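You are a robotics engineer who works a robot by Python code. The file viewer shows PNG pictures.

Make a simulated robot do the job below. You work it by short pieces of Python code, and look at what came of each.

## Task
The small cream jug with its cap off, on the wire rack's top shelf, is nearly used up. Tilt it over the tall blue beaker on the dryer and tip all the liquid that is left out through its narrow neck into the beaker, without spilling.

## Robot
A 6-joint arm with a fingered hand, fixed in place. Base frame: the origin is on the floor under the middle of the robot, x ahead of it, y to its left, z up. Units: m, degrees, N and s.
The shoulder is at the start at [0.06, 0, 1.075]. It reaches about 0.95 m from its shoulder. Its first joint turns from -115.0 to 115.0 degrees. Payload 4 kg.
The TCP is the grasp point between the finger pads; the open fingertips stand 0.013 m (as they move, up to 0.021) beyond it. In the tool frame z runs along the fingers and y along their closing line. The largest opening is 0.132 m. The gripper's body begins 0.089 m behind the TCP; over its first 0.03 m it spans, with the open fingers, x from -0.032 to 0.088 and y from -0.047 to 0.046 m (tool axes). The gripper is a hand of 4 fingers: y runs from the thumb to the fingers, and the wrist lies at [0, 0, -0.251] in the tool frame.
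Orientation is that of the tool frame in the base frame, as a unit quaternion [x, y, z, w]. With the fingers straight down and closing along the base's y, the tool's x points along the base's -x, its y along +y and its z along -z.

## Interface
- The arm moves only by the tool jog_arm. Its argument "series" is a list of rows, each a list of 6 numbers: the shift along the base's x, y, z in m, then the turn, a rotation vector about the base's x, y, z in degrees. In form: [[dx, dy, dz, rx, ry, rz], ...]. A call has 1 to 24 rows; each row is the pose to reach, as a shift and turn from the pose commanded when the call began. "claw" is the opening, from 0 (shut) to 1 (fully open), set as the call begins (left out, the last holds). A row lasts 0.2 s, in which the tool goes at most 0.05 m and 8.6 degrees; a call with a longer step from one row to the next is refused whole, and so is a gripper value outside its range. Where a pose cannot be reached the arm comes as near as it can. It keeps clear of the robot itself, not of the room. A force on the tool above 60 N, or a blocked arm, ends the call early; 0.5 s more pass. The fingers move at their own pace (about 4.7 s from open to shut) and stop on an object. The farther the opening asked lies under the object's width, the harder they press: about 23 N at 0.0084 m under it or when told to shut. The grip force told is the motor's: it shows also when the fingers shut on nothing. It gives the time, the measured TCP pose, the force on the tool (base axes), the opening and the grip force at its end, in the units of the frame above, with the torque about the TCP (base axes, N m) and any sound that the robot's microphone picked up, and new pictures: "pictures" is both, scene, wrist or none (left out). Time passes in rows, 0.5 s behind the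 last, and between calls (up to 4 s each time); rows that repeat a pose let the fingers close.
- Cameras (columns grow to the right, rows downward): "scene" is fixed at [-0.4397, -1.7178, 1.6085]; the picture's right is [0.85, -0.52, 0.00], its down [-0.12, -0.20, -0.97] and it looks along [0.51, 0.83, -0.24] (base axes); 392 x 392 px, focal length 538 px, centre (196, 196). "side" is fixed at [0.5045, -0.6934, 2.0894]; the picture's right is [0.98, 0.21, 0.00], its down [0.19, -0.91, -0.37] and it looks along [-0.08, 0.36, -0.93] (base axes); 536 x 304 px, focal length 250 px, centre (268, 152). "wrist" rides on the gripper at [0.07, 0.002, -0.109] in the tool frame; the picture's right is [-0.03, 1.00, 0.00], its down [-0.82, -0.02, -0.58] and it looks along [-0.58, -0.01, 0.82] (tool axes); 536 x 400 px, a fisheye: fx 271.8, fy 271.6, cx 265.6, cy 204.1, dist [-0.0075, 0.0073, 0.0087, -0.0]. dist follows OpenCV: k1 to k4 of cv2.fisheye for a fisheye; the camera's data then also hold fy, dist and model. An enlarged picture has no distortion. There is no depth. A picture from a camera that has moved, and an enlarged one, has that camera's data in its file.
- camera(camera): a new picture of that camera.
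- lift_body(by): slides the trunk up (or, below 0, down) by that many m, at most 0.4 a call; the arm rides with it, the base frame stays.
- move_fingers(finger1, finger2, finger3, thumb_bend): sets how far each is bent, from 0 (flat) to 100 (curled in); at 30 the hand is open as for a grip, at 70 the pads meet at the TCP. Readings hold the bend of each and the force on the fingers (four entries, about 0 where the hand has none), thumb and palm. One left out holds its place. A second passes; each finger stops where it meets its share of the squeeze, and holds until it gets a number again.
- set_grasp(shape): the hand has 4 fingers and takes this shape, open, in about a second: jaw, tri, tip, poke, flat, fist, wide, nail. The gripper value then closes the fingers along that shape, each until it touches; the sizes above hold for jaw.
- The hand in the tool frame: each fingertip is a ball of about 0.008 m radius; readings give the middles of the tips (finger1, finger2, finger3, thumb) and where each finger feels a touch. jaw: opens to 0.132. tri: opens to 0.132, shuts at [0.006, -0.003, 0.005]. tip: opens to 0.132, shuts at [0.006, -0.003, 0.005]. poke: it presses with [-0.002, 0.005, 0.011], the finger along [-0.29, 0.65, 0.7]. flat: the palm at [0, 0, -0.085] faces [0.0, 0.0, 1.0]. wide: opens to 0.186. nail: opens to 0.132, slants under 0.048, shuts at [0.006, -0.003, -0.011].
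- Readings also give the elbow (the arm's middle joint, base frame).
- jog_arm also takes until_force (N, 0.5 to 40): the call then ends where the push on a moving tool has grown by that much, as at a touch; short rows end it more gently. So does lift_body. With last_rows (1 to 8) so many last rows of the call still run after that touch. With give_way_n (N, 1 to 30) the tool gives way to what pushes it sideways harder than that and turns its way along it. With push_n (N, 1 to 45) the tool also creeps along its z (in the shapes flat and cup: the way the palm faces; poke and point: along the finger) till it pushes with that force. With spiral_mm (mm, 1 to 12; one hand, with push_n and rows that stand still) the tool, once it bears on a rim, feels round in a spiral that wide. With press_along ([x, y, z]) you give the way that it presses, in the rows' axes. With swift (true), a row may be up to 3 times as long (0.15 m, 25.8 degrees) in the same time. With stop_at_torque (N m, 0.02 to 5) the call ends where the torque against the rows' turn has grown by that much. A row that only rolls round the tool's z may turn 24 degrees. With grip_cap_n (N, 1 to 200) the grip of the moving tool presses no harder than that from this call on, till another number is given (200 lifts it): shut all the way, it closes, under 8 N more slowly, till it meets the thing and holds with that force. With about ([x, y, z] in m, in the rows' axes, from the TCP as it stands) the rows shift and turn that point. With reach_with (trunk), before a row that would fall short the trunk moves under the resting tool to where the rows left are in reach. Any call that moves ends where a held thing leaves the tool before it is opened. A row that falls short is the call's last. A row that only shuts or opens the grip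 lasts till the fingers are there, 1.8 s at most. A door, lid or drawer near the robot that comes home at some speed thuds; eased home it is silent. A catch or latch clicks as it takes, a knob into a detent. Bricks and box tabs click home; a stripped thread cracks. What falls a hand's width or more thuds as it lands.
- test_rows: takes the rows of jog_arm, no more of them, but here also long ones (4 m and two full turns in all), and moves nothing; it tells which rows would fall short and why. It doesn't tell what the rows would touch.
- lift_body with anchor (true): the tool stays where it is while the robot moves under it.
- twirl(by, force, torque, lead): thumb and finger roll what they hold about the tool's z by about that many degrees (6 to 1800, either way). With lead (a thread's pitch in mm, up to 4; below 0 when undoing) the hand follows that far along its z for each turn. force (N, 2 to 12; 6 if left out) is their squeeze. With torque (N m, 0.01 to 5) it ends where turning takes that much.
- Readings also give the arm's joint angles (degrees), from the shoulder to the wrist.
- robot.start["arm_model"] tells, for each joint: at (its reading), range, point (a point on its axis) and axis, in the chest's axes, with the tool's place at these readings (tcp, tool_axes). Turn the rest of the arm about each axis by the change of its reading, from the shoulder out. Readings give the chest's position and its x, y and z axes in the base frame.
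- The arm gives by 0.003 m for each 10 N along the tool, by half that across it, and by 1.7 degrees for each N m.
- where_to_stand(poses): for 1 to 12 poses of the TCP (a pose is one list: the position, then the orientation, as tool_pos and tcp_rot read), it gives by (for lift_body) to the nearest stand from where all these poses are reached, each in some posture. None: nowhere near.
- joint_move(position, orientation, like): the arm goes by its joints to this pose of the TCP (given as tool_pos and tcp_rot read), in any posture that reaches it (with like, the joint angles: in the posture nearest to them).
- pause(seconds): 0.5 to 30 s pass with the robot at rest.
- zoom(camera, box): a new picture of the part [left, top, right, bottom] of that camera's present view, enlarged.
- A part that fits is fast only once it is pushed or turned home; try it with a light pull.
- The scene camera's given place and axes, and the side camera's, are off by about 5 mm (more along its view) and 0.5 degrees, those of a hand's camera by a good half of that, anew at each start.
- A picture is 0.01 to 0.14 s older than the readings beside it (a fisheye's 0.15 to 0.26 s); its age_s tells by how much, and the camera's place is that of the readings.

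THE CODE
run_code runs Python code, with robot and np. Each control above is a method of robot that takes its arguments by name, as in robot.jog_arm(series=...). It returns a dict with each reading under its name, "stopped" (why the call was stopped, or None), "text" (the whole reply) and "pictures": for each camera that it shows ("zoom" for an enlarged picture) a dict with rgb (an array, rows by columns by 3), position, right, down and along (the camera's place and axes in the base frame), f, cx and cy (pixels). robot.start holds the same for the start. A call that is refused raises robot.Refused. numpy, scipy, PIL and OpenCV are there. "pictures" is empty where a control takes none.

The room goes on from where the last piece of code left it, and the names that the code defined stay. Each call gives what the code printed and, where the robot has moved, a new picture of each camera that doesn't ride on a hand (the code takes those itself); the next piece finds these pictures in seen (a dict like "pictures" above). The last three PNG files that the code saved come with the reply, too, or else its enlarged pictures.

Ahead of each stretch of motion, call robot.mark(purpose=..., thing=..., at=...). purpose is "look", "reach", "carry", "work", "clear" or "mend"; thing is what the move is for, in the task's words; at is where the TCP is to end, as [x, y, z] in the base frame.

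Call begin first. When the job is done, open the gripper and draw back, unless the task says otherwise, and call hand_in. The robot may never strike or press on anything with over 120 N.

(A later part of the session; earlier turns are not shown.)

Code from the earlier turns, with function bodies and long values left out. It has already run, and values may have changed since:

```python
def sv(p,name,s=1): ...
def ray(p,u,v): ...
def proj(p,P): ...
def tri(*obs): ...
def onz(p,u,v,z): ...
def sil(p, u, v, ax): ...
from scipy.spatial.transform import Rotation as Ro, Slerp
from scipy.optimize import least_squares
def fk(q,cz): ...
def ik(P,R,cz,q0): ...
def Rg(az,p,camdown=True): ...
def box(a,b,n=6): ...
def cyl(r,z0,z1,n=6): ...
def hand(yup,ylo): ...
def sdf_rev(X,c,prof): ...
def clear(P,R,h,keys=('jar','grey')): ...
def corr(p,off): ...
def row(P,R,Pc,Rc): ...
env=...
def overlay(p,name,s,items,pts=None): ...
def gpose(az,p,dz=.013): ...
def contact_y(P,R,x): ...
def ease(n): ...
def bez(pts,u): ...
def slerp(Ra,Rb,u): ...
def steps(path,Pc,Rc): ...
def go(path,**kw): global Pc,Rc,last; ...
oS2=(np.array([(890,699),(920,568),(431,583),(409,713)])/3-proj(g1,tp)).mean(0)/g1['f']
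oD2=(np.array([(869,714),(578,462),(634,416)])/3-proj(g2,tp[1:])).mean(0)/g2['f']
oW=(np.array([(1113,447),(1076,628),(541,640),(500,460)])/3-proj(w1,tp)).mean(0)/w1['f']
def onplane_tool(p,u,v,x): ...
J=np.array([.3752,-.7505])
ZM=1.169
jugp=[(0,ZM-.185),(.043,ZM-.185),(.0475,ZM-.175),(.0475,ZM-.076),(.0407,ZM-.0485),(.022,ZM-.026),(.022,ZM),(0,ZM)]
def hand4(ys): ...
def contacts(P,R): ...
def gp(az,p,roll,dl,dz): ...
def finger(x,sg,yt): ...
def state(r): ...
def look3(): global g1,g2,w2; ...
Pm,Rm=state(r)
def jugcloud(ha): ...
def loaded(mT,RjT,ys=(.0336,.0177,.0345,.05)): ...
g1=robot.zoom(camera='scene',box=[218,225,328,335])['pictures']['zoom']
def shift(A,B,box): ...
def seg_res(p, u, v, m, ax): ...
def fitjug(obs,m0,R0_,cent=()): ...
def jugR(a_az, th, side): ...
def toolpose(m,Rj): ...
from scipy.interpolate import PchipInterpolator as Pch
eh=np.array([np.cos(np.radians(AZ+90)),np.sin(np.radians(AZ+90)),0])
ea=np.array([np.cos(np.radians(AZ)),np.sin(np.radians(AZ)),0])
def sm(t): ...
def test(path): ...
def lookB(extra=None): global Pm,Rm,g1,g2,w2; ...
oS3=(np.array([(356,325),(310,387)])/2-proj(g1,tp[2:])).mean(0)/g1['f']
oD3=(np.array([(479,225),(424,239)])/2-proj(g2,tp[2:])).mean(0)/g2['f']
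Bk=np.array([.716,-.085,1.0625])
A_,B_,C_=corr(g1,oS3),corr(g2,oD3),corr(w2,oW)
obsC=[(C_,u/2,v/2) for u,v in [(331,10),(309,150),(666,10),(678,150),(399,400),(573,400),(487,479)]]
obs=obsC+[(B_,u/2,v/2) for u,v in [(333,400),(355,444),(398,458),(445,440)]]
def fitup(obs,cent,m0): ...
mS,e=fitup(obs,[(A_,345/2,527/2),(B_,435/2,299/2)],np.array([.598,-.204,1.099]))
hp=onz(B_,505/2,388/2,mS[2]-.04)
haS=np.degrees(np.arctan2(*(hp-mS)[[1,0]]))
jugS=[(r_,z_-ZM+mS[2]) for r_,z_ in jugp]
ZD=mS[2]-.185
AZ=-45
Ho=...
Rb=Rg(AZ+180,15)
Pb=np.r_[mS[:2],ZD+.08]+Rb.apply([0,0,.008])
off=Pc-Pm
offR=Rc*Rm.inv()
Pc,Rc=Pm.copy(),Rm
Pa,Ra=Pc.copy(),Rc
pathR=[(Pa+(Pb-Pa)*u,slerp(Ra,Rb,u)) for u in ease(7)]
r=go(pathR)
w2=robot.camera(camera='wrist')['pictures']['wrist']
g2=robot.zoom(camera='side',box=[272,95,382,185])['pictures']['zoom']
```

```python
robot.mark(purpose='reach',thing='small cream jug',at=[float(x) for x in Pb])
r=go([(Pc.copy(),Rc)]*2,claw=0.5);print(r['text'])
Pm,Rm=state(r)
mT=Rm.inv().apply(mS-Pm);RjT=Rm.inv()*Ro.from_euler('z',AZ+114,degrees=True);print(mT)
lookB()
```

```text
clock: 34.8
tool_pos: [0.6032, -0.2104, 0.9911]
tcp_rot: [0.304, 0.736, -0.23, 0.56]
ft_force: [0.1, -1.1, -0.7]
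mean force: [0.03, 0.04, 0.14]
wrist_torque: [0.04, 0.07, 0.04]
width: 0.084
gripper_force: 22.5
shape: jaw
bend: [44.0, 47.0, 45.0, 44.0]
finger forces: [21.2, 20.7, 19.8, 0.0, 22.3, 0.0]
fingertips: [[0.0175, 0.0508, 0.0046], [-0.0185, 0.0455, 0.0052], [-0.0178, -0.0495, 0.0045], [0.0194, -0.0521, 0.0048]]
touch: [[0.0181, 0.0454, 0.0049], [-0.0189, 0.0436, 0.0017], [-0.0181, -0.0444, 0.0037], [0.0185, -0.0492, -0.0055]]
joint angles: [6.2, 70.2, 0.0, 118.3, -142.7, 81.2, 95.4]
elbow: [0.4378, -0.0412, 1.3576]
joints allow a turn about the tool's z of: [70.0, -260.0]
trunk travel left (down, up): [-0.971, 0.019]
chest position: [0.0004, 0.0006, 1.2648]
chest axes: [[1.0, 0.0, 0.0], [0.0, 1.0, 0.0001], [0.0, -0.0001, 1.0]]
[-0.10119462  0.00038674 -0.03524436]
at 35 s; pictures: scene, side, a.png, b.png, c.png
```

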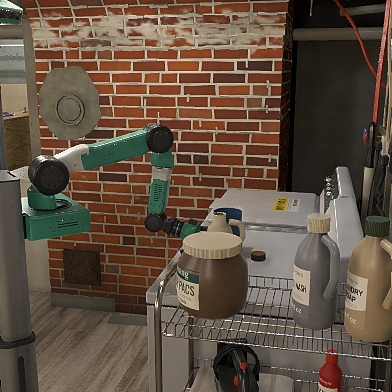

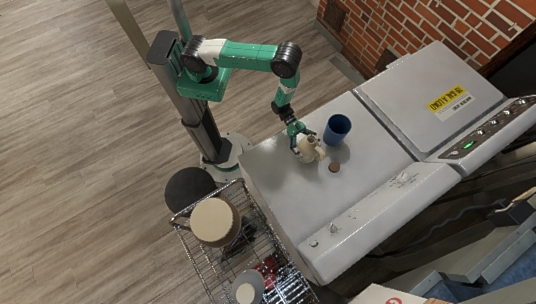

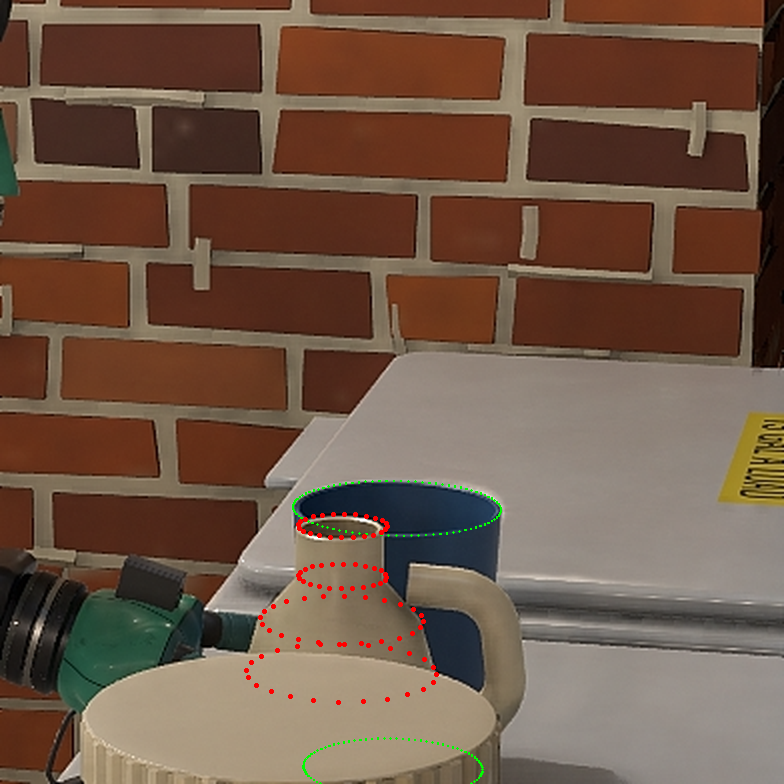

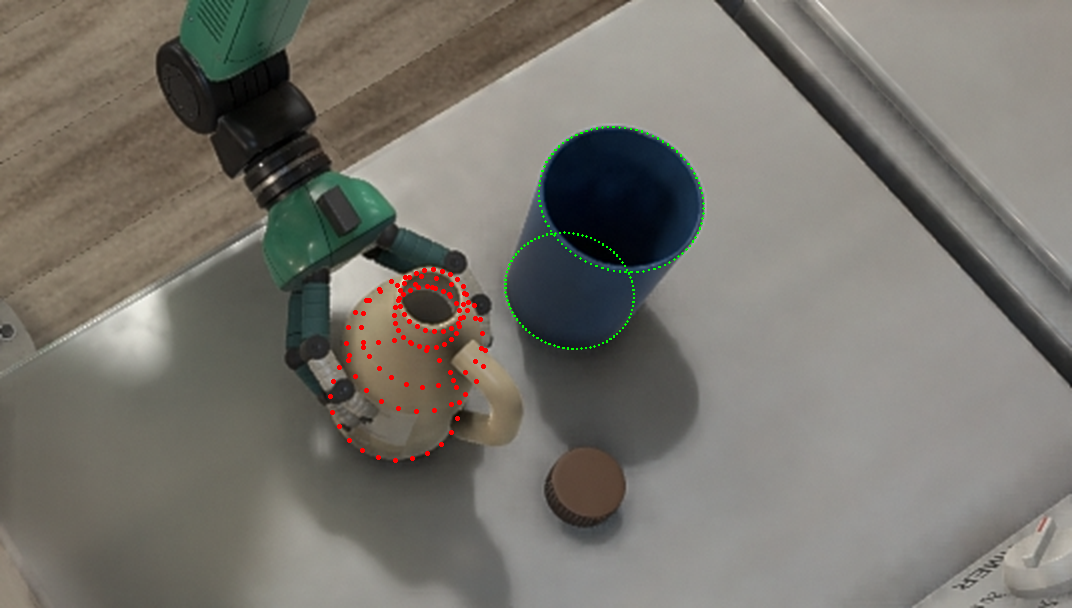

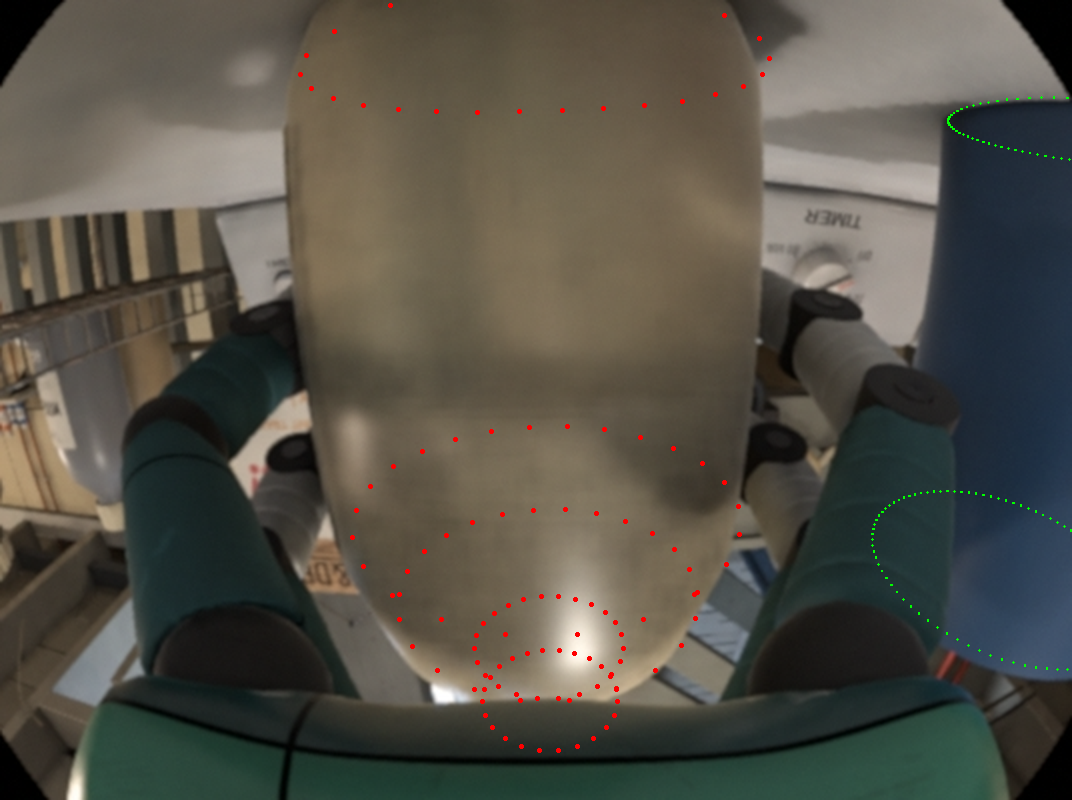

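```python
mS2=mS+np.array([-.0022,-.0008,0]);mT=Rm.inv().apply(mS2-Pm)
Pb_c,Rb_c,Pb_m,Rb_m=Pc.copy(),Rc,Pm.copy(),Rm
body,hnd=jugcloud(np.radians(haS-(AZ+114)));HL=loaded(mT,RjT,(.051,.0455,.0495,.052))
lipJ=Ro.from_euler('z',-24,degrees=True).apply([.021,0,0])
def pour(th,h,z,az=None):
    az=AZ if az is None else az
    Rj=jugR(az,th,-1);e_=np.array([np.cos(np.radians(az+90)),np.sin(np.radians(az+90)),0])
    return toolpose(Bk+h*e_+[0,0,z]-Rj.apply(lipJ),Rj)
g=np.stack(np.meshgrid(np.arange(-.048,.048,.001),np.arange(-.048,.048,.001),np.arange(-.182,0,.001)),-1).reshape(-1,3)
pr=np.array(jugp)[1:-1];g=g[np.hypot(g[:,0],g[:,1])<np.interp(g[:,2]+ZM,pr[:,1],pr[:,0])-.0025]
print('ml kept',len(g)/1000,[(th,int((g[:,2]*np.cos(np.radians(th))-g[:,0]*np.sin(np.radians(th))<max(-.0195*np.sin(np.radians(th))+zz*np.cos(np.radians(th)) for zz in (0,-.026))).sum()/1000)) for th in range(70,140,5)])
lip0=mS2+.021*eh-Bk;print(lip0@eh,lip0@ea,lip0[2])
TH=[0,15,40,60,75,90,105,120,140,160];HH=[lip0@eh,-.125,-.068,-.032,-.018,-.014,-.012,-.011,-.010,-.012];ZZ=[lip0[2],.075,.084,.068,.051,.036,.027,.021,.018,.018]
fh,fz=Pch(TH,HH),Pch(TH,ZZ)
for az in (-45,-30):
  q=np.array(last['joint angles'])
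  for th in (10,20,30,40,50,60,70,80,90,100,110,120,130,140,150,160):
    P,R=pour(th,fh(th),fz(th),az);q,e=ik(P,R,1.265,q);print(az,th,P.round(3),q.round(0),round(e,4),clear(P,R,HL,('beaker',)))
```

```text
ml kept 914.296 [(70, 677), (75, 563), (80, 438), (85, 313), (90, 195), (95, 116), (100, 56), (105, 28), (110, 16), (115, 9), (120, 6), (125, 6), (130, 7), (135, 9)]
-0.149396444960886 0.0010229131973959766 0.03553491223767735
-45 10 [ 0.6   -0.212  1.028] [   5.   65.    0.  120. -138.   79.   83.] 0.0 {'beaker': (0.0474, 'f2')}
-45 20 [ 0.602 -0.21   1.047] [   3.   63.    0.  120. -134.   77.   71.] 0.0 {'beaker': (0.0432, 'f2')}
-45 30 [ 0.608 -0.204  1.062] [   1.   61.    0.  118. -129.   76.   59.] 0.0 {'beaker': (0.0348, 'f2')}
-45 40 [ 0.615 -0.198  1.077] [  -1.   60.    0.  116. -124.   76.   46.] 0.0 {'beaker': (0.0273, 'f2')}
-45 50 [ 0.621 -0.191  1.087] [  -2.   60.    0.  114. -120.   77.   34.] 0.0 {'beaker': (0.022, 'f2')}
-45 60 [ 0.627 -0.185  1.094] [  -3.   61.    0.  111. -117.   79.   22.] 0.0 {'beaker': (0.0197, 'f2')}
-45 70 [ 0.631 -0.181  1.101] [  -4.   62.    0.  109. -115.   81.   11.] 0.0 {'beaker': (0.0203, 'body')}
-45 80 [ 0.633 -0.179  1.108] [  -5.   63.    0.  108. -114.   83.    1.] 0.0 {'beaker': (0.0185, 'body')}
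-45 90 [ 0.636 -0.176  1.118] [  -5.   63.    0.  107. -114.   86.   -9.] 0.0 {'beaker': (0.0177, 'body')}
-45 100 [ 0.641 -0.172  1.129] [  -6.   63.    0.  106. -114.   88.  -20.] 0.0 {'beaker': (0.0202, 'body')}
-45 110 [ 0.647 -0.165  1.142] [  -6.   63.    0.  105. -114.   90.  -30.] 0.0 {'beaker': (0.0237, 'body')}
-45 120 [ 0.655 -0.157  1.153] [  -7.   64.    0.  104. -116.   92.  -41.] 0.0 {'beaker': (0.0202, 'body')}
-45 130 [ 0.665 -0.147  1.165] [  -7.   64.    0.  102. -117.   94.  -52.] 0.0 {'beaker': (0.0182, 'body')}
-45 140 [ 0.676 -0.136  1.175] [  -8.   64.    0.  101. -119.   95.  -62.] 0.0 {'beaker': (0.0174, 'body')}
-45 150 [ 0.688 -0.124  1.183] [  -8.   64.    0.  100. -121.   95.  -73.] 0.0 {'beaker': (0.0175, 'body')}
-45 160 [ 0.7   -0.112  1.187] [  -9.   64.    0.   99. -123.   95.  -84.] 0.0 {'beaker': (0.0177, 'body')}
-30 10 [ 0.637 -0.237  1.028] [  16.   65.    0.  118. -164.   78.   81.] 0.0 {'beaker': (0.0474, 'f2')}
-30 20 [ 0.638 -0.235  1.047] [  14.   63.    0.  119. -159.   77.   70.] 0.0 {'beaker': (0.0432, 'f2')}
-30 30 [ 0.642 -0.228  1.062] [  11.   61.    0.  119. -154.   76.   59.] 0.0 {'beaker': (0.0348, 'f2')}
-30 40 [ 0.647 -0.22   1.077] [   9.   60.    0.  118. -149.   76.   48.] 0.0 {'beaker': (0.0273, 'f2')}
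-30 50 [ 0.652 -0.212  1.087] [   7.   60.    0.  117. -144.   77.   37.] 0.0 {'beaker': (0.022, 'f2')}
-30 60 [ 0.656 -0.205  1.094] [   5.   60.    0.  115. -141.   79.   27.] 0.0 {'beaker': (0.0197, 'f2')}
-30 70 [ 0.659 -0.2    1.101] [   3.   61.    0.  114. -138.   81.   16.] 0.0 {'beaker': (0.0203, 'body')}
-30 80 [ 0.66  -0.197  1.108] [   3.   62.    0.  113. -137.   83.    6.] 0.0 {'beaker': (0.0185, 'body')}
-30 90 [ 0.662 -0.194  1.118] [   2.   62.    0.  113. -136.   86.   -4.] 0.0 {'beaker': (0.0177, 'body')}
-30 100 [ 0.666 -0.188  1.129] [   1.   62.    0.  112. -136.   88.  -14.] 0.0 {'beaker': (0.0202, 'body')}
-30 110 [ 0.67  -0.18   1.142] [   1.   62.    0.  111. -136.   91.  -24.] 0.0 {'beaker': (0.0237, 'body')}
-30 120 [ 0.676 -0.17   1.153] [  -0.   62.    0.  111. -137.   92.  -34.] 0.0 {'beaker': (0.0202, 'body')}
-30 130 [ 0.683 -0.158  1.165] [  -1.   62.    0.  110. -137.   94.  -44.] 0.0 {'beaker': (0.0182, 'body')}
-30 140 [ 0.691 -0.145  1.175] [  -2.   62.    0.  109. -139.   95.  -55.] 0.0 {'beaker': (0.0174, 'body')}
-30 150 [ 0.699 -0.13   1.183] [  -3.   62.    0.  109. -140.   96.  -65.] 0.0 {'beaker': (0.0175, 'body')}
-30 160 [ 0.707 -0.116  1.187] [  -3.   62.    0.  108. -142.   97.  -75.] 0.0 {'beaker': (0.0177, 'body')}
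at 35 s; pictures: none, as the robot has not moved
```

```python
Pc,Rc=Pm.copy(),Rm
ths=55*ease(13)
pathB=[pour(th,fh(th),fz(th)+.002*min(1,th/10)) for th in ths];pathB+= [pathB[-1]]*3
print(steps(pathB,Pc,Rc),[round(min((P+R.apply(v[:,:3]))[:,2].min() for v in HL.values())-ZD,4) for P,R in pathB[:5]])
robot.mark(purpose='carry',thing='small cream jug',at=[float(x) for x in pathB[-1][0]])
r=go(pathB);print(r['text'])
oS2_,oD2_=oS2,oD2;oS2,oD2=oS3,oD3
lookB();print(Pm-Pc)
```

```text
(np.float64(0.015425310029332921), np.float64(6.33363677742377)) [np.float64(0.0031), np.float64(0.0119), np.float64(0.025), np.float64(0.0381), np.float64(0.0459)]
clock: 38.2
tool_pos: [0.6242, -0.1874, 1.0935]
tcp_rot: [0.009, 0.76, -0.543, 0.357]
ft_force: [0.6, -0.1, -2.3]
mean force: [0.28, 0.1, -2.29]
wrist_torque: [0.03, 0.01, 0.0]
width: 0.0834
gripper_force: 22.9
shape: jaw
bend: [44.0, 47.0, 45.0, 44.0]
finger forces: [22.5, 21.2, 19.6, 0.0, 22.5, 0.0]
fingertips: [[0.0175, 0.0508, 0.0046], [-0.0175, 0.0474, 0.0047], [-0.0184, -0.0488, 0.0045], [0.0194, -0.0521, 0.0048]]
touch: [[0.0181, 0.0458, 0.0051], [-0.0187, 0.0427, 0.0017], [-0.0174, -0.0448, 0.0042], [0.0187, -0.0475, -0.0067]]
joint angles: [-2.9, 60.3, 0.0, 112.8, -118.7, 77.8, 28.0]
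elbow: [0.4174, 0.0177, 1.4255]
joints allow a turn about the tool's z of: [140.0, -200.0]
trunk travel left (down, up): [-0.971, 0.019]
chest position: [0.0007, 0.0007, 1.2647]
chest axes: [[1.0, 0.0, -0.0002], [0.0, 1.0, 0.0], [0.0002, 0.0, 1.0]]
[-3.08404691e-05  5.22541814e-04  1.58187963e-03]
at 38 s; pictures: scene, side, a.png, b.png, c.png
```

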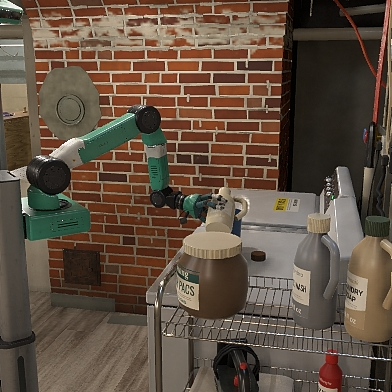

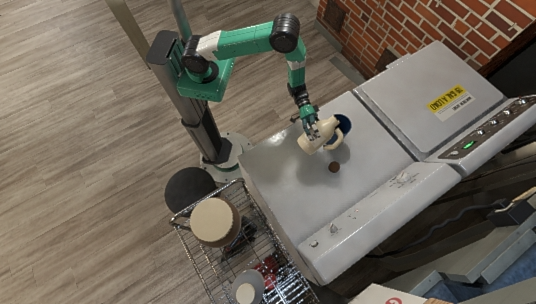

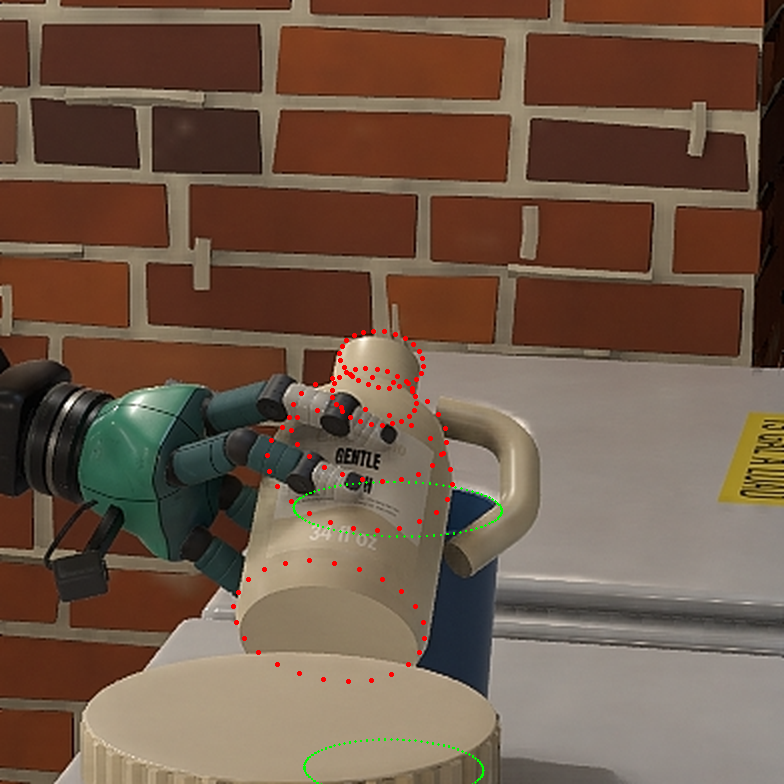

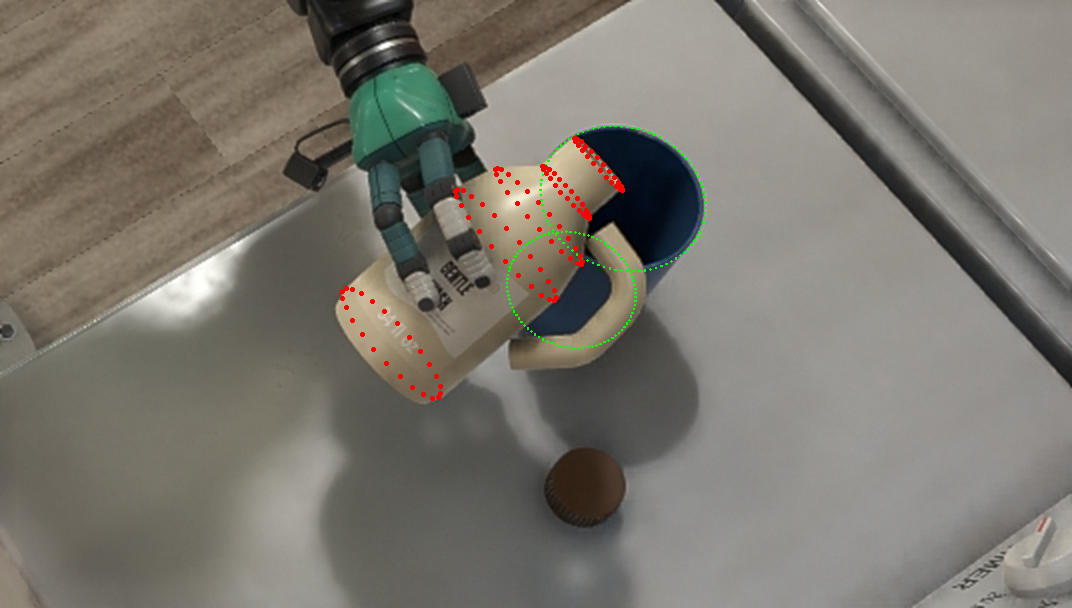

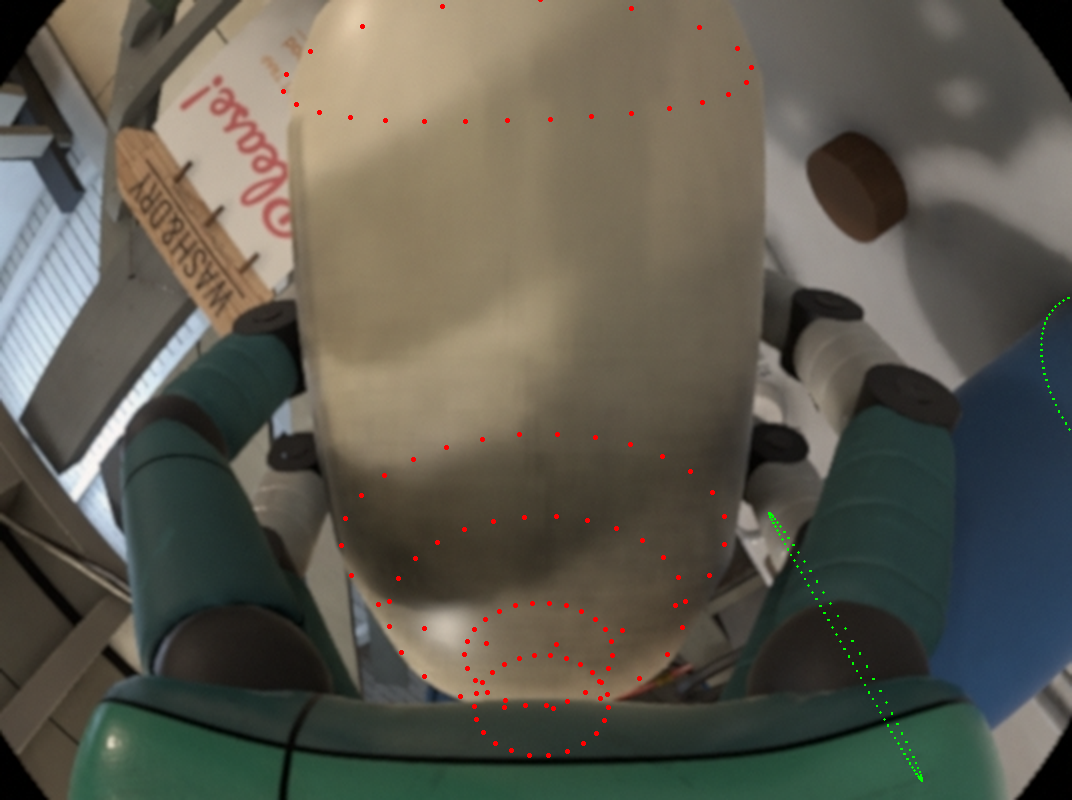

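```python
def pz(th):
    P,R=pour(th,fh(th),fz(th)+.001);return P+.002*ea,R
ths=55+np.cumsum([2,4.5,6,6,5,3.7,2.4,1.4]+[.9]*16);print(ths[-1])
pathC=[pz(th) for th in ths]
robot.mark(purpose='work',thing='small cream jug over the tall blue beaker',at=[float(x) for x in pz(155)[0]])
r=go(pathC,pictures='wrist');print(r['text'])
g1=robot.zoom(camera='scene',box=[185,160,275,250])['pictures']['zoom']
g2=robot.zoom(camera='side',box=[297,100,377,160])['pictures']['zoom']
sv(g1,'a.png',2);sv(g2,'b.png',2);sv(r['pictures']['wrist'],'c.png',2)
```

```text
100.39999999999998
clock: 43.3
tool_pos: [0.6417, -0.1727, 1.132]
tcp_rot: [0.238, -0.65, 0.711, -0.123]
ft_force: [-0.1, -0.3, -1.9]
wrist_torque: [0.01, -0.02, 0.02]
width: 0.083
gripper_force: 23.0
shape: jaw
bend: [44.0, 47.0, 45.0, 45.0]
finger forces: [25.9, 23.6, 21.8, 0.1, 25.9, 0.1]
fingertips: [[0.0175, 0.0508, 0.0046], [-0.0175, 0.0474, 0.0047], [-0.0184, -0.0488, 0.0045], [0.0194, -0.0521, 0.0048]]
touch: [[0.0179, 0.0454, 0.005], [-0.0174, 0.0432, 0.0025], [-0.0181, -0.0441, 0.004], [0.0189, -0.0486, -0.0064]]
joint angles: [-5.6, 62.8, 0.0, 106.0, -114.2, 87.7, -20.4]
elbow: [0.4236, 0.0367, 1.4091]
joints allow a turn about the tool's z of: [190.0, -150.0]
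trunk travel left (down, up): [-0.971, 0.019]
chest position: [0.0007, 0.0007, 1.2647]
chest axes: [[1.0, 0.0, -0.0001], [0.0, 1.0, 0.0], [0.0001, 0.0, 1.0]]
at 44 s; pictures: scene, side, a.png, b.png, c.png
```

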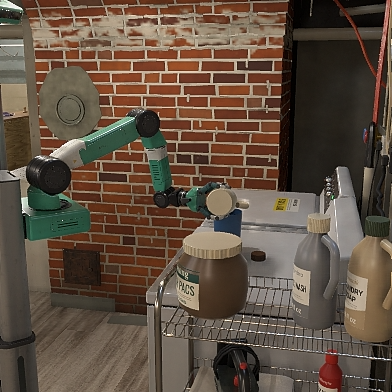

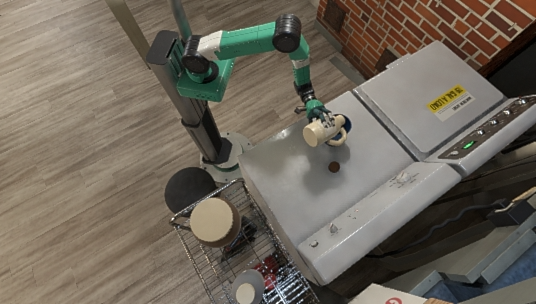

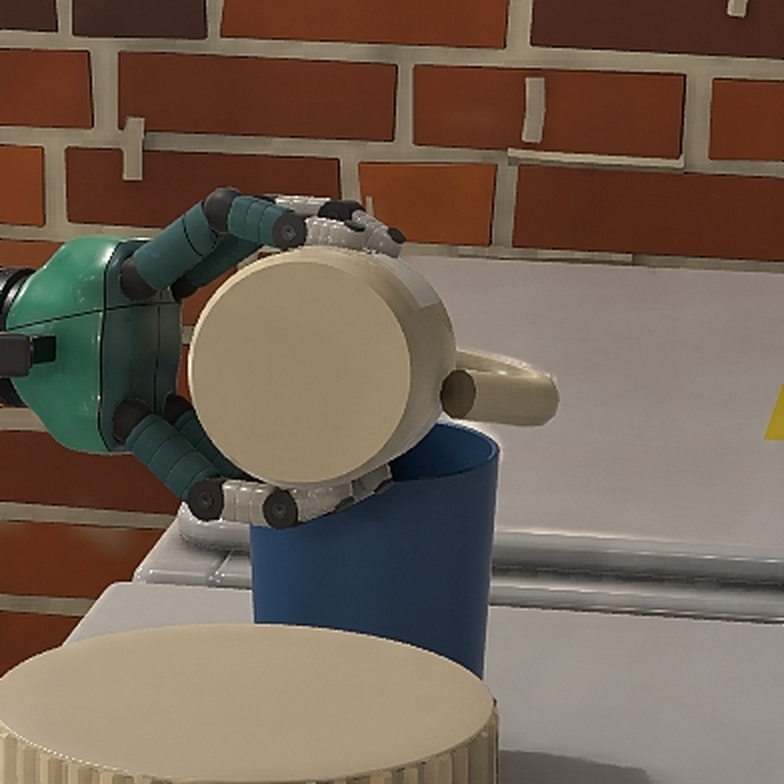

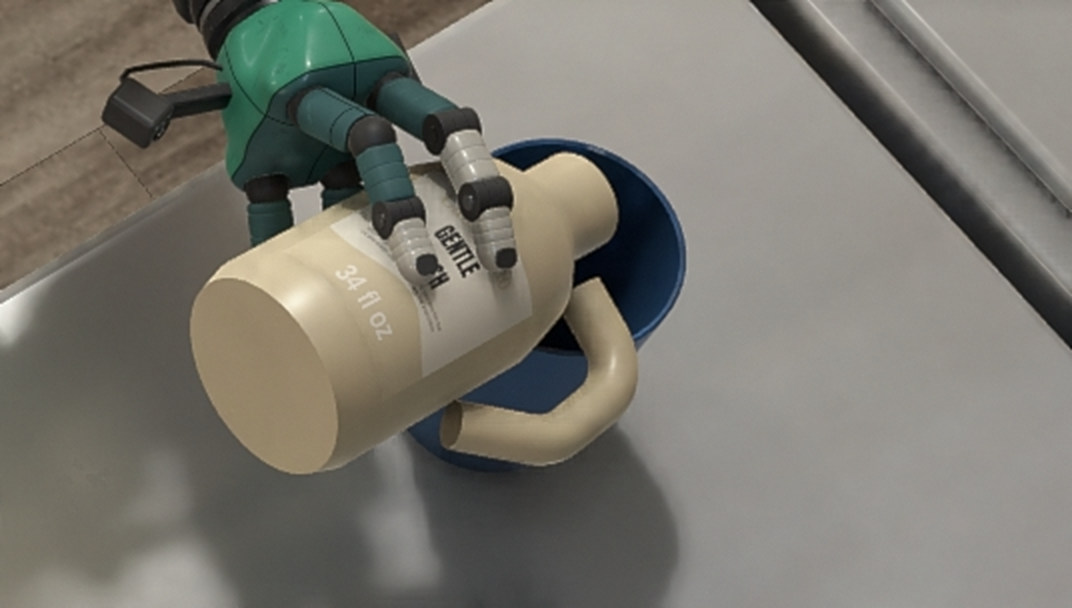

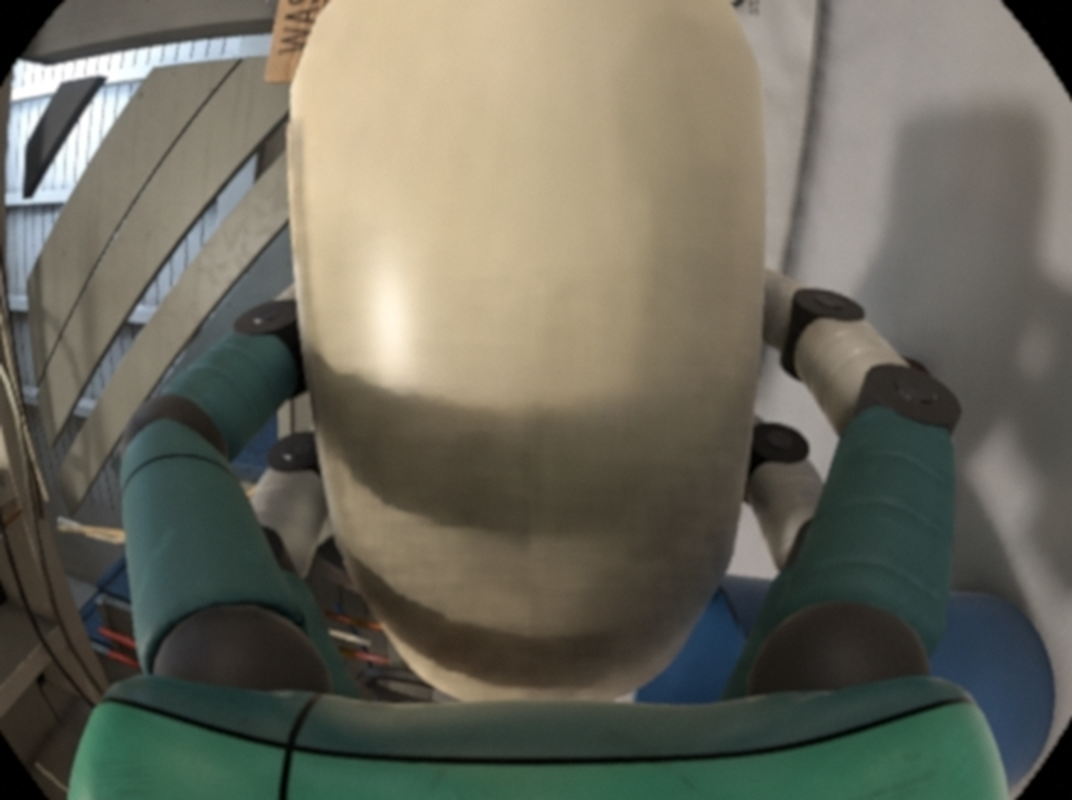

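```python
robot.mark(purpose='work',thing='small cream jug over the tall blue beaker',at=[float(x) for x in pz(158)[0]])
ths=100.4+np.cumsum(np.linspace(.7,1.6,24));print(ths[-1])
r=go([pz(th) for th in ths]);print(r['text'])
ga=robot.zoom(camera='scene',box=[192,170,262,240])['pictures']['zoom'];sv(ga,'a.png',2)
if not r['stopped']:
    t0=ths[-1];ths=np.r_[t0+(158-t0)*ease(14),[158]*10]
    r=go([pz(th) for th in ths]);print(r['text'])
g1=robot.zoom(camera='scene',box=[192,170,262,240])['pictures']['zoom']
g2=robot.zoom(camera='side',box=[297,100,377,160])['pictures']['zoom']
sv(g1,'b.png',2);sv(g2,'c.png',2)
```

```text
128.0
clock: 49.0
tool_pos: [0.664, -0.1501, 1.1635]
tcp_rot: [0.372, -0.533, 0.76, 0.026]
ft_force: [0.4, 0.7, -2.1]
wrist_torque: [0.03, 0.02, 0.01]
width: 0.083
gripper_force: 22.9
shape: jaw
bend: [44.0, 47.0, 45.0, 45.0]
finger forces: [25.7, 23.4, 22.1, 0.0, 26.2, 0.0]
fingertips: [[0.0175, 0.0508, 0.0046], [-0.0175, 0.0474, 0.0047], [-0.0184, -0.0488, 0.0045], [0.0194, -0.0521, 0.0048]]
touch: [[0.0178, 0.0452, 0.0058], [-0.0179, 0.043, 0.0022], [-0.0184, -0.0445, 0.0047], [0.0192, -0.0484, -0.0072]]
joint angles: [-7.1, 63.0, 0.0, 103.3, -117.1, 92.8, -49.2]
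elbow: [0.4213, 0.0425, 1.4072]
joints allow a turn about the tool's z of: [220.0, -120.0]
trunk travel left (down, up): [-0.971, 0.019]
chest position: [0.0005, 0.0006, 1.2647]
chest axes: [[1.0, 0.0, 0.0], [0.0, 1.0, 0.0001], [0.0, -0.0001, 1.0]]
clock: 54.2
tool_pos: [0.6987, -0.116, 1.1887]
tcp_rot: [0.493, -0.369, 0.764, 0.192]
ft_force: [0.3, 0.4, -1.3]
mean force: [0.09, -0.11, -1.16]
wrist_torque: [0.01, 0.01, -0.01]
width: 0.083
gripper_force: 22.7
shape: jaw
bend: [44.0, 47.0, 45.0, 45.0]
finger forces: [25.5, 23.2, 22.1, 0.0, 26.3, 0.0]
fingertips: [[0.0175, 0.0508, 0.0046], [-0.0175, 0.0474, 0.0047], [-0.0184, -0.0488, 0.0045], [0.0194, -0.0521, 0.0048]]
touch: [[0.0176, 0.046, 0.0051], [-0.0177, 0.0426, 0.0018], [-0.0172, -0.0451, 0.004], [0.0192, -0.0475, -0.0073]]
joint angles: [-8.6, 63.6, 0.0, 99.3, -123.0, 94.9, -82.1]
elbow: [0.4239, 0.052, 1.4033]
joints allow a turn about the tool's z of: [250.0, -90.0]
trunk travel left (down, up): [-0.971, 0.019]
chest position: [0.0006, 0.0007, 1.2647]
chest axes: [[1.0, 0.0, -0.0001], [0.0, 1.0, 0.0], [0.0001, 0.0, 1.0]]
at 54 s; pictures: scene, side, a.png, b.png, c.png
```

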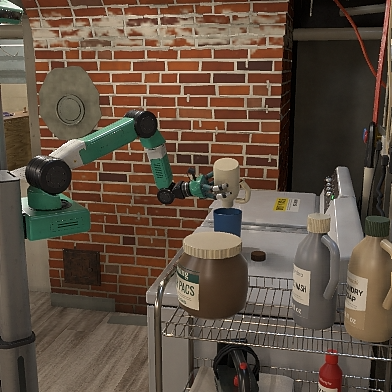

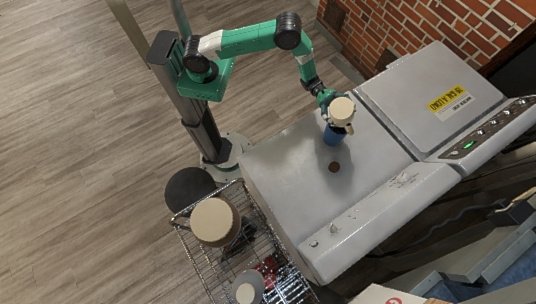

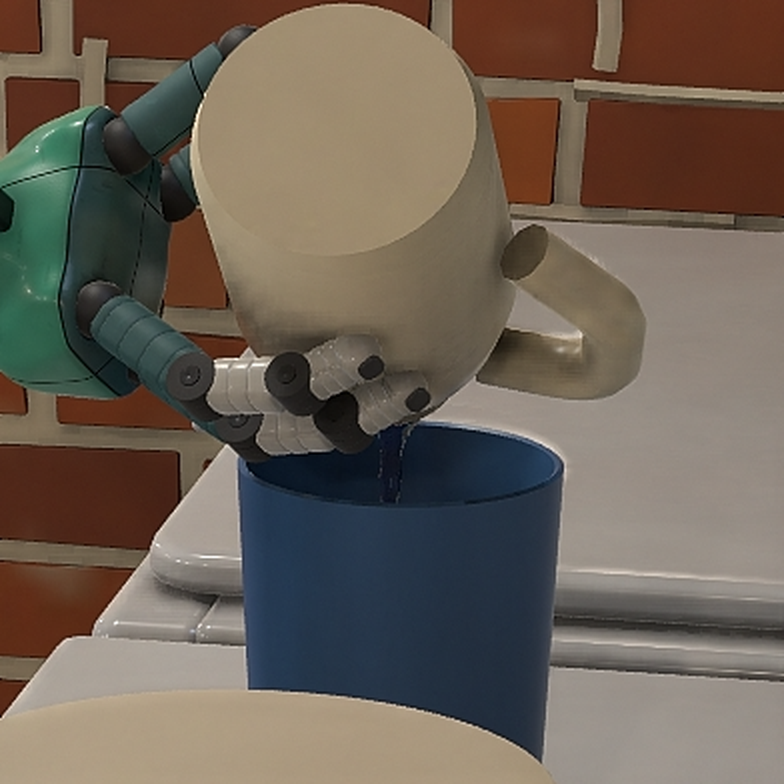

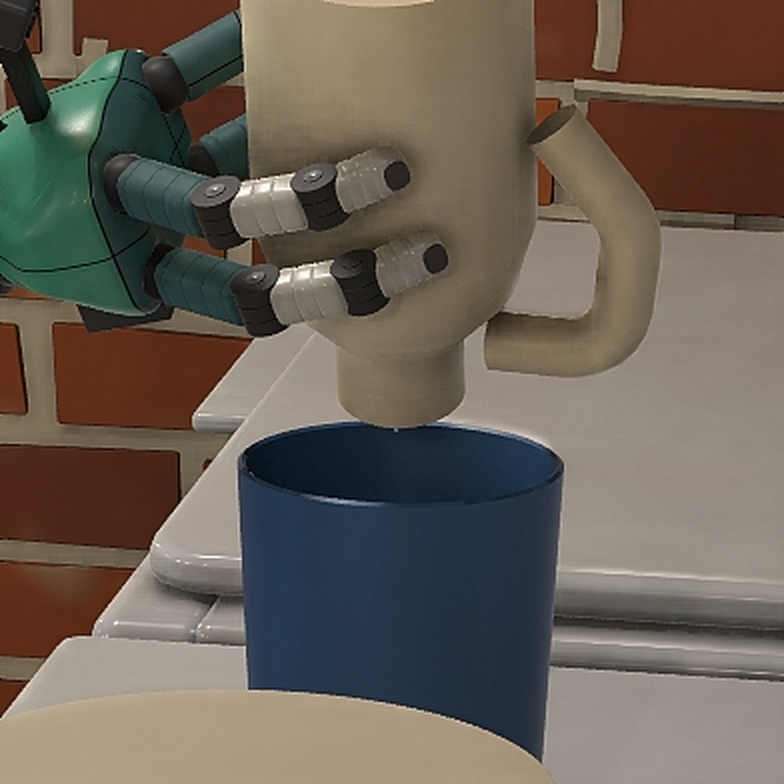

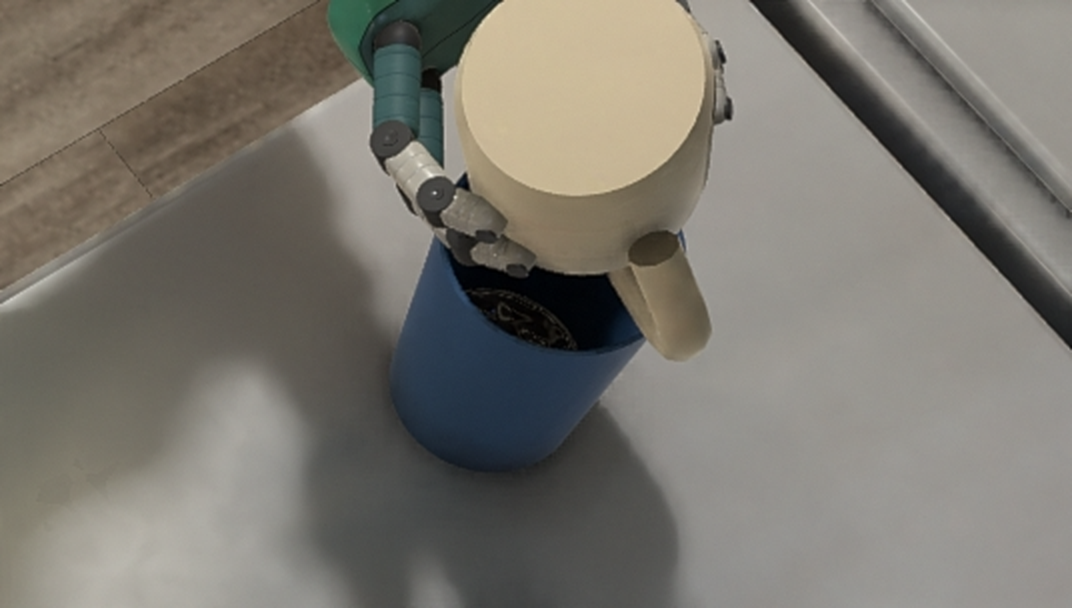

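```python
ga=robot.zoom(camera='scene',box=[205,190,250,235])['pictures']['zoom'];sv(ga,'a.png',2)
r=robot.pause(seconds=3);print(r['text'][:220])
g1=robot.zoom(camera='scene',box=[205,190,250,235])['pictures']['zoom'];sv(g1,'b.png',2)
g2=robot.zoom(camera='side',box=[297,100,377,160])['pictures']['zoom'];sv(g2,'c.png',2)
```

```text
clock: 58.9
tool_pos: [0.6987, -0.116, 1.1887]
tcp_rot: [0.493, -0.369, 0.764, 0.192]
ft_force: [0.2, 0.0, -1.4]
mean force: [-0.05, -0.15, -1.27]
wrist_torque: [0.04, 0.0, 0.01]
width: 0.083
gripper_force: 23.0
shape: j
at 59 s; pictures: scene, side, a.png, b.png, c.png
```

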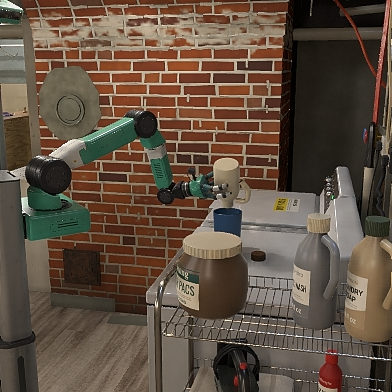

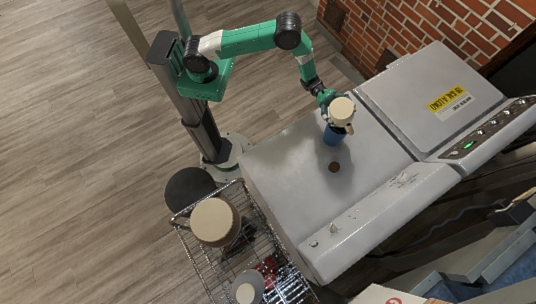

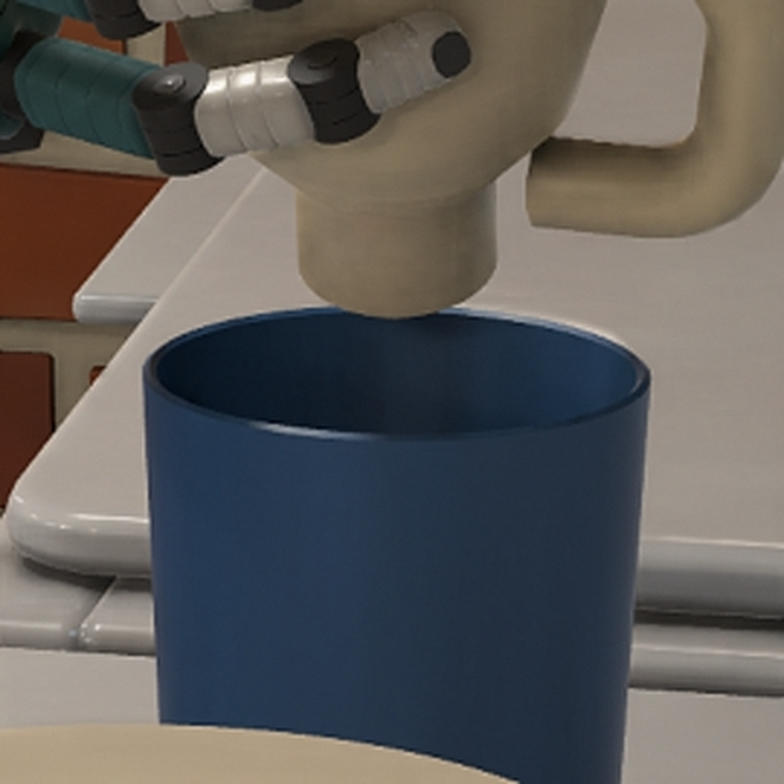

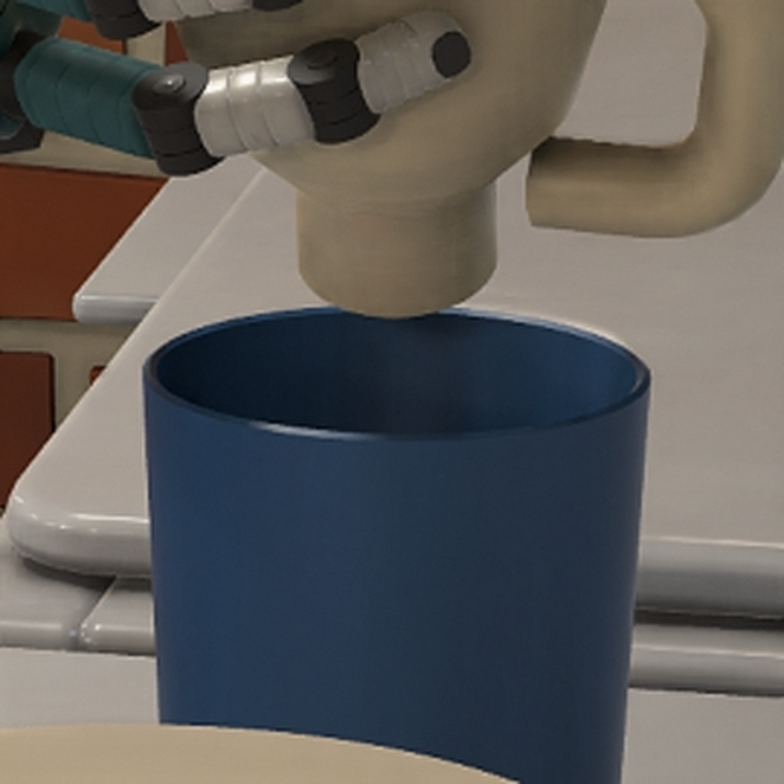

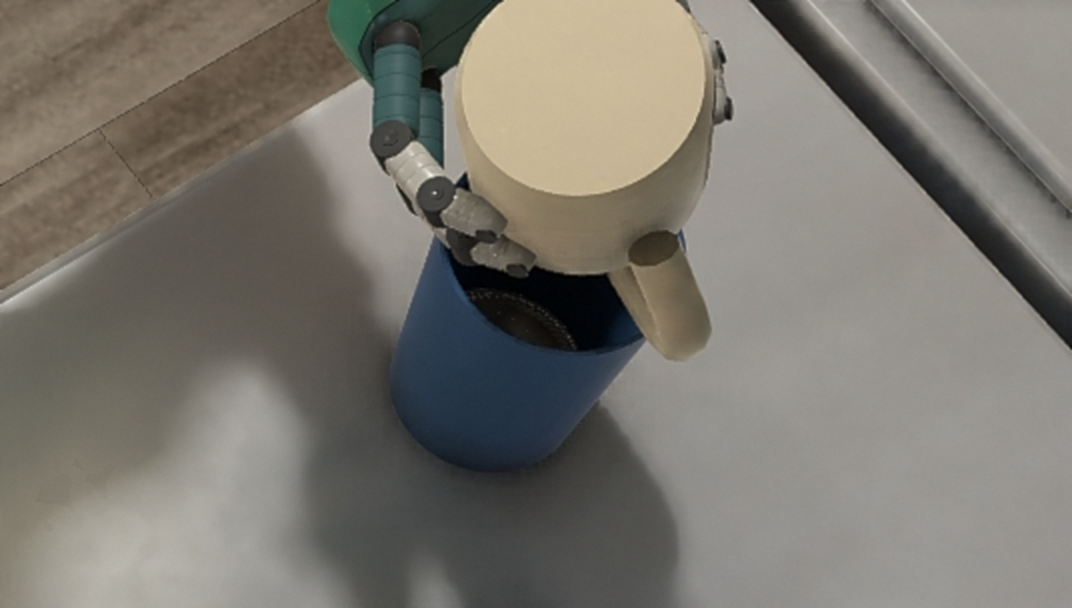

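```python
body0,hnd0=jugcloud(np.radians(-103))
def neckpose(m,az,p,dz):
    R=Rg(az,p);return m-[0,0,dz+.018*np.cos(np.radians(p))]-R.apply([0,0,.005])+.001*np.array([np.cos(np.radians(az)),np.sin(np.radians(az)),0]),R
Hrel=hand4([.052,.035,.035,.052]);out=[]
for p in (12,15,18,21):
  for dist in (.018,.022,.026):
    best=None
    for dr in range(10,50,3):
        m=np.r_[J+dist*np.array([np.cos(np.radians(dr)),np.sin(np.radians(dr))]),ZM]
        for az in np.arange(58,70,.5):
            P,R=neckpose(m,az,p,.017)
            if np.linalg.norm(P-R.apply([0,0,.251])-[.06,0,1.265])<.6875:break
        cl=clear(P,R,Hrel);sc=min(cl['jar'][0],cl['grey'][0])
        if best is None or sc>best[0]:best=(sc,dr,az,cl)
    print(p,dist,best)
```

```text
12 0.018 (-0.006, 10, np.float64(64.5), {'jar': (-0.006, 'th'), 'grey': (-0.0048, 'f1')})
12 0.022 (-0.0043, 13, np.float64(65.0), {'jar': (-0.0043, 'th'), 'grey': (-0.0041, 'f1')})
12 0.026 (-0.0027, 19, np.float64(64.5), {'jar': (-0.0027, 'th'), 'grey': (-0.0021, 'f1')})
15 0.018 (-0.0042, 10, np.float64(64.5), {'jar': (-0.0042, 'th'), 'grey': (-0.0042, 'f1')})
15 0.022 (-0.0028, 16, np.float64(64.5), {'jar': (-0.0028, 'th'), 'grey': (-0.0027, 'f1')})
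15 0.026 (-0.0014, 19, np.float64(64.5), {'jar': (-0.001, 'th'), 'grey': (-0.0014, 'f1')})
18 0.018 (-0.003, 13, np.float64(64.5), {'jar': (-0.003, 'th'), 'grey': (-0.0027, 'f1')})
18 0.022 (-0.0016, 19, np.float64(64.5), {'jar': (-0.0016, 'th'), 'grey': (-0.0009, 'f1')})
18 0.026 (0.0, 22, np.float64(64.5), {'jar': (0.0, 'th'), 'grey': (0.0006, 'f1')})
21 0.018 (-0.0017, 16, np.float64(64.5), {'jar': (-0.0017, 'th'), 'grey': (-0.0011, 'f1')})
21 0.022 (-0.0003, 19, np.float64(64.5), {'jar': (0.0002, 'th'), 'grey': (-0.0003, 'f1')})
21 0.026 (0.0013, 22, np.float64(64.5), {'jar': (0.0017, 'th'), 'grey': (0.0013, 'f1')})
at 59 s; pictures: none, as the robot has not moved
```

```python
for dl in (0,.008,.012):
 Hrel=hand4([.052-dl,.035-dl,.035+dl,.052+dl])
 for p,dz in ((20,.017),(25,.018),(30,.019)):
  for dist in (.015,.022,.03):
    best=None
    for dr in range(15,66,5):
        m=np.r_[J+dist*np.array([np.cos(np.radians(dr)),np.sin(np.radians(dr))]),ZM]
        for az in np.arange(58,74,.5):
            P,R=neckpose(m,az,p,dz);P=P+R.apply([0,dl,0])
            if np.linalg.norm(P-R.apply([0,0,.251])-[.06,0,1.265])<.686:break
        hh=dict(Hrel);hh['body']=np.c_[R.inv().apply(m+body0[:,:3]-P),body0[:,3]]
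        cl=clear(P,R,hh);sc=min(cl['jar'][0],cl['grey'][0])
        if best is None or sc>best[0]:best=(sc,dr,float(az),cl)
    print(dl,p,dist,best)
```

```text
0 20 0.015 (-0.0039, 15, 64.5, {'jar': (-0.0039, 'th'), 'grey': (-0.0012, 'f1')})
0 20 0.022 (-0.0011, 20, 65.0, {'jar': (-0.0011, 'th'), 'grey': (0.0003, 'f1')})
0 20 0.03 (0.0011, 30, 64.0, {'jar': (0.0011, 'th'), 'grey': (0.0028, 'body')})
0 25 0.015 (-0.0018, 15, 65.0, {'jar': (-0.0018, 'th'), 'grey': (0.0001, 'f1')})
0 25 0.022 (0.0006, 20, 65.5, {'jar': (0.001, 'th'), 'grey': (0.0006, 'body')})
0 25 0.03 (0.0024, 30, 65.0, {'jar': (0.0024, 'th'), 'grey': (0.0028, 'body')})
0 30 0.015 (-0.0027, 15, 66.5, {'jar': (-0.0027, 'th'), 'grey': (0.0021, 'f1')})
0 30 0.022 (0.0003, 20, 67.0, {'jar': (0.0003, 'th'), 'grey': (0.0006, 'body')})
0 30 0.03 (0.0028, 30, 66.0, {'jar': (0.0031, 'th'), 'grey': (0.0028, 'body')})
0.008 20 0.015 (0.0002, 15, 66.5, {'jar': (0.0006, 'th'), 'grey': (0.0002, 'f1')})
0.008 20 0.022 (0.0024, 25, 66.0, {'jar': (0.0024, 'th'), 'grey': (0.0024, 'body')})
0.008 20 0.03 (0.0028, 30, 66.0, {'jar': (0.0041, 'th'), 'grey': (0.0028, 'body')})
0.008 25 0.015 (0.0017, 20, 67.0, {'jar': (0.0017, 'th'), 'grey': (0.0028, 'f1')})
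0.008 25 0.022 (0.0025, 30, 66.5, {'jar': (0.0025, 'th'), 'grey': (0.0042, 'body')})
0.008 25 0.03 (0.0034, 35, 66.0, {'jar': (0.0034, 'th'), 'grey': (0.0054, 'body')})
0.008 30 0.015 (0.0024, 15, 68.5, {'jar': (0.0026, 'th'), 'grey': (0.0024, 'body')})
0.008 30 0.022 (0.0038, 30, 67.5, {'jar': (0.0038, 'th'), 'grey': (0.0042, 'body')})
0.008 30 0.03 (0.0039, 35, 67.5, {'jar': (0.0039, 'th'), 'grey': (0.0054, 'body')})
0.012 20 0.015 (0.0018, 20, 67.0, {'jar': (0.002, 'th'), 'grey': (0.0018, 'f1')})
0.012 20 0.022 (0.0028, 30, 66.5, {'jar': (0.0028, 'th'), 'grey': (0.0042, 'body')})
0.012 20 0.03 (0.0035, 35, 66.5, {'jar': (0.0035, 'th'), 'grey': (0.0054, 'body')})
0.012 25 0.015 (0.0035, 20, 68.0, {'jar': (0.0035, 'th'), 'grey': (0.0036, 'body')})
0.012 25 0.022 (0.0039, 30, 67.5, {'jar': (0.0039, 'th'), 'grey': (0.0042, 'body')})
0.012 25 0.03 (0.004, 35, 67.0, {'jar': (0.004, 'th'), 'grey': (0.0054, 'body')})
0.012 30 0.015 (0.0037, 25, 69.0, {'jar': (0.0037, 'th'), 'grey': (0.0048, 'body')})
0.012 30 0.022 (0.0042, 30, 68.5, {'jar': (0.0049, 'th'), 'grey': (0.0042, 'body')})
0.012 30 0.03 (0.0044, 35, 68.5, {'jar': (0.0044, 'th'), 'grey': (0.0054, 'body')})
at 59 s; pictures: none, as the robot has not moved
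```

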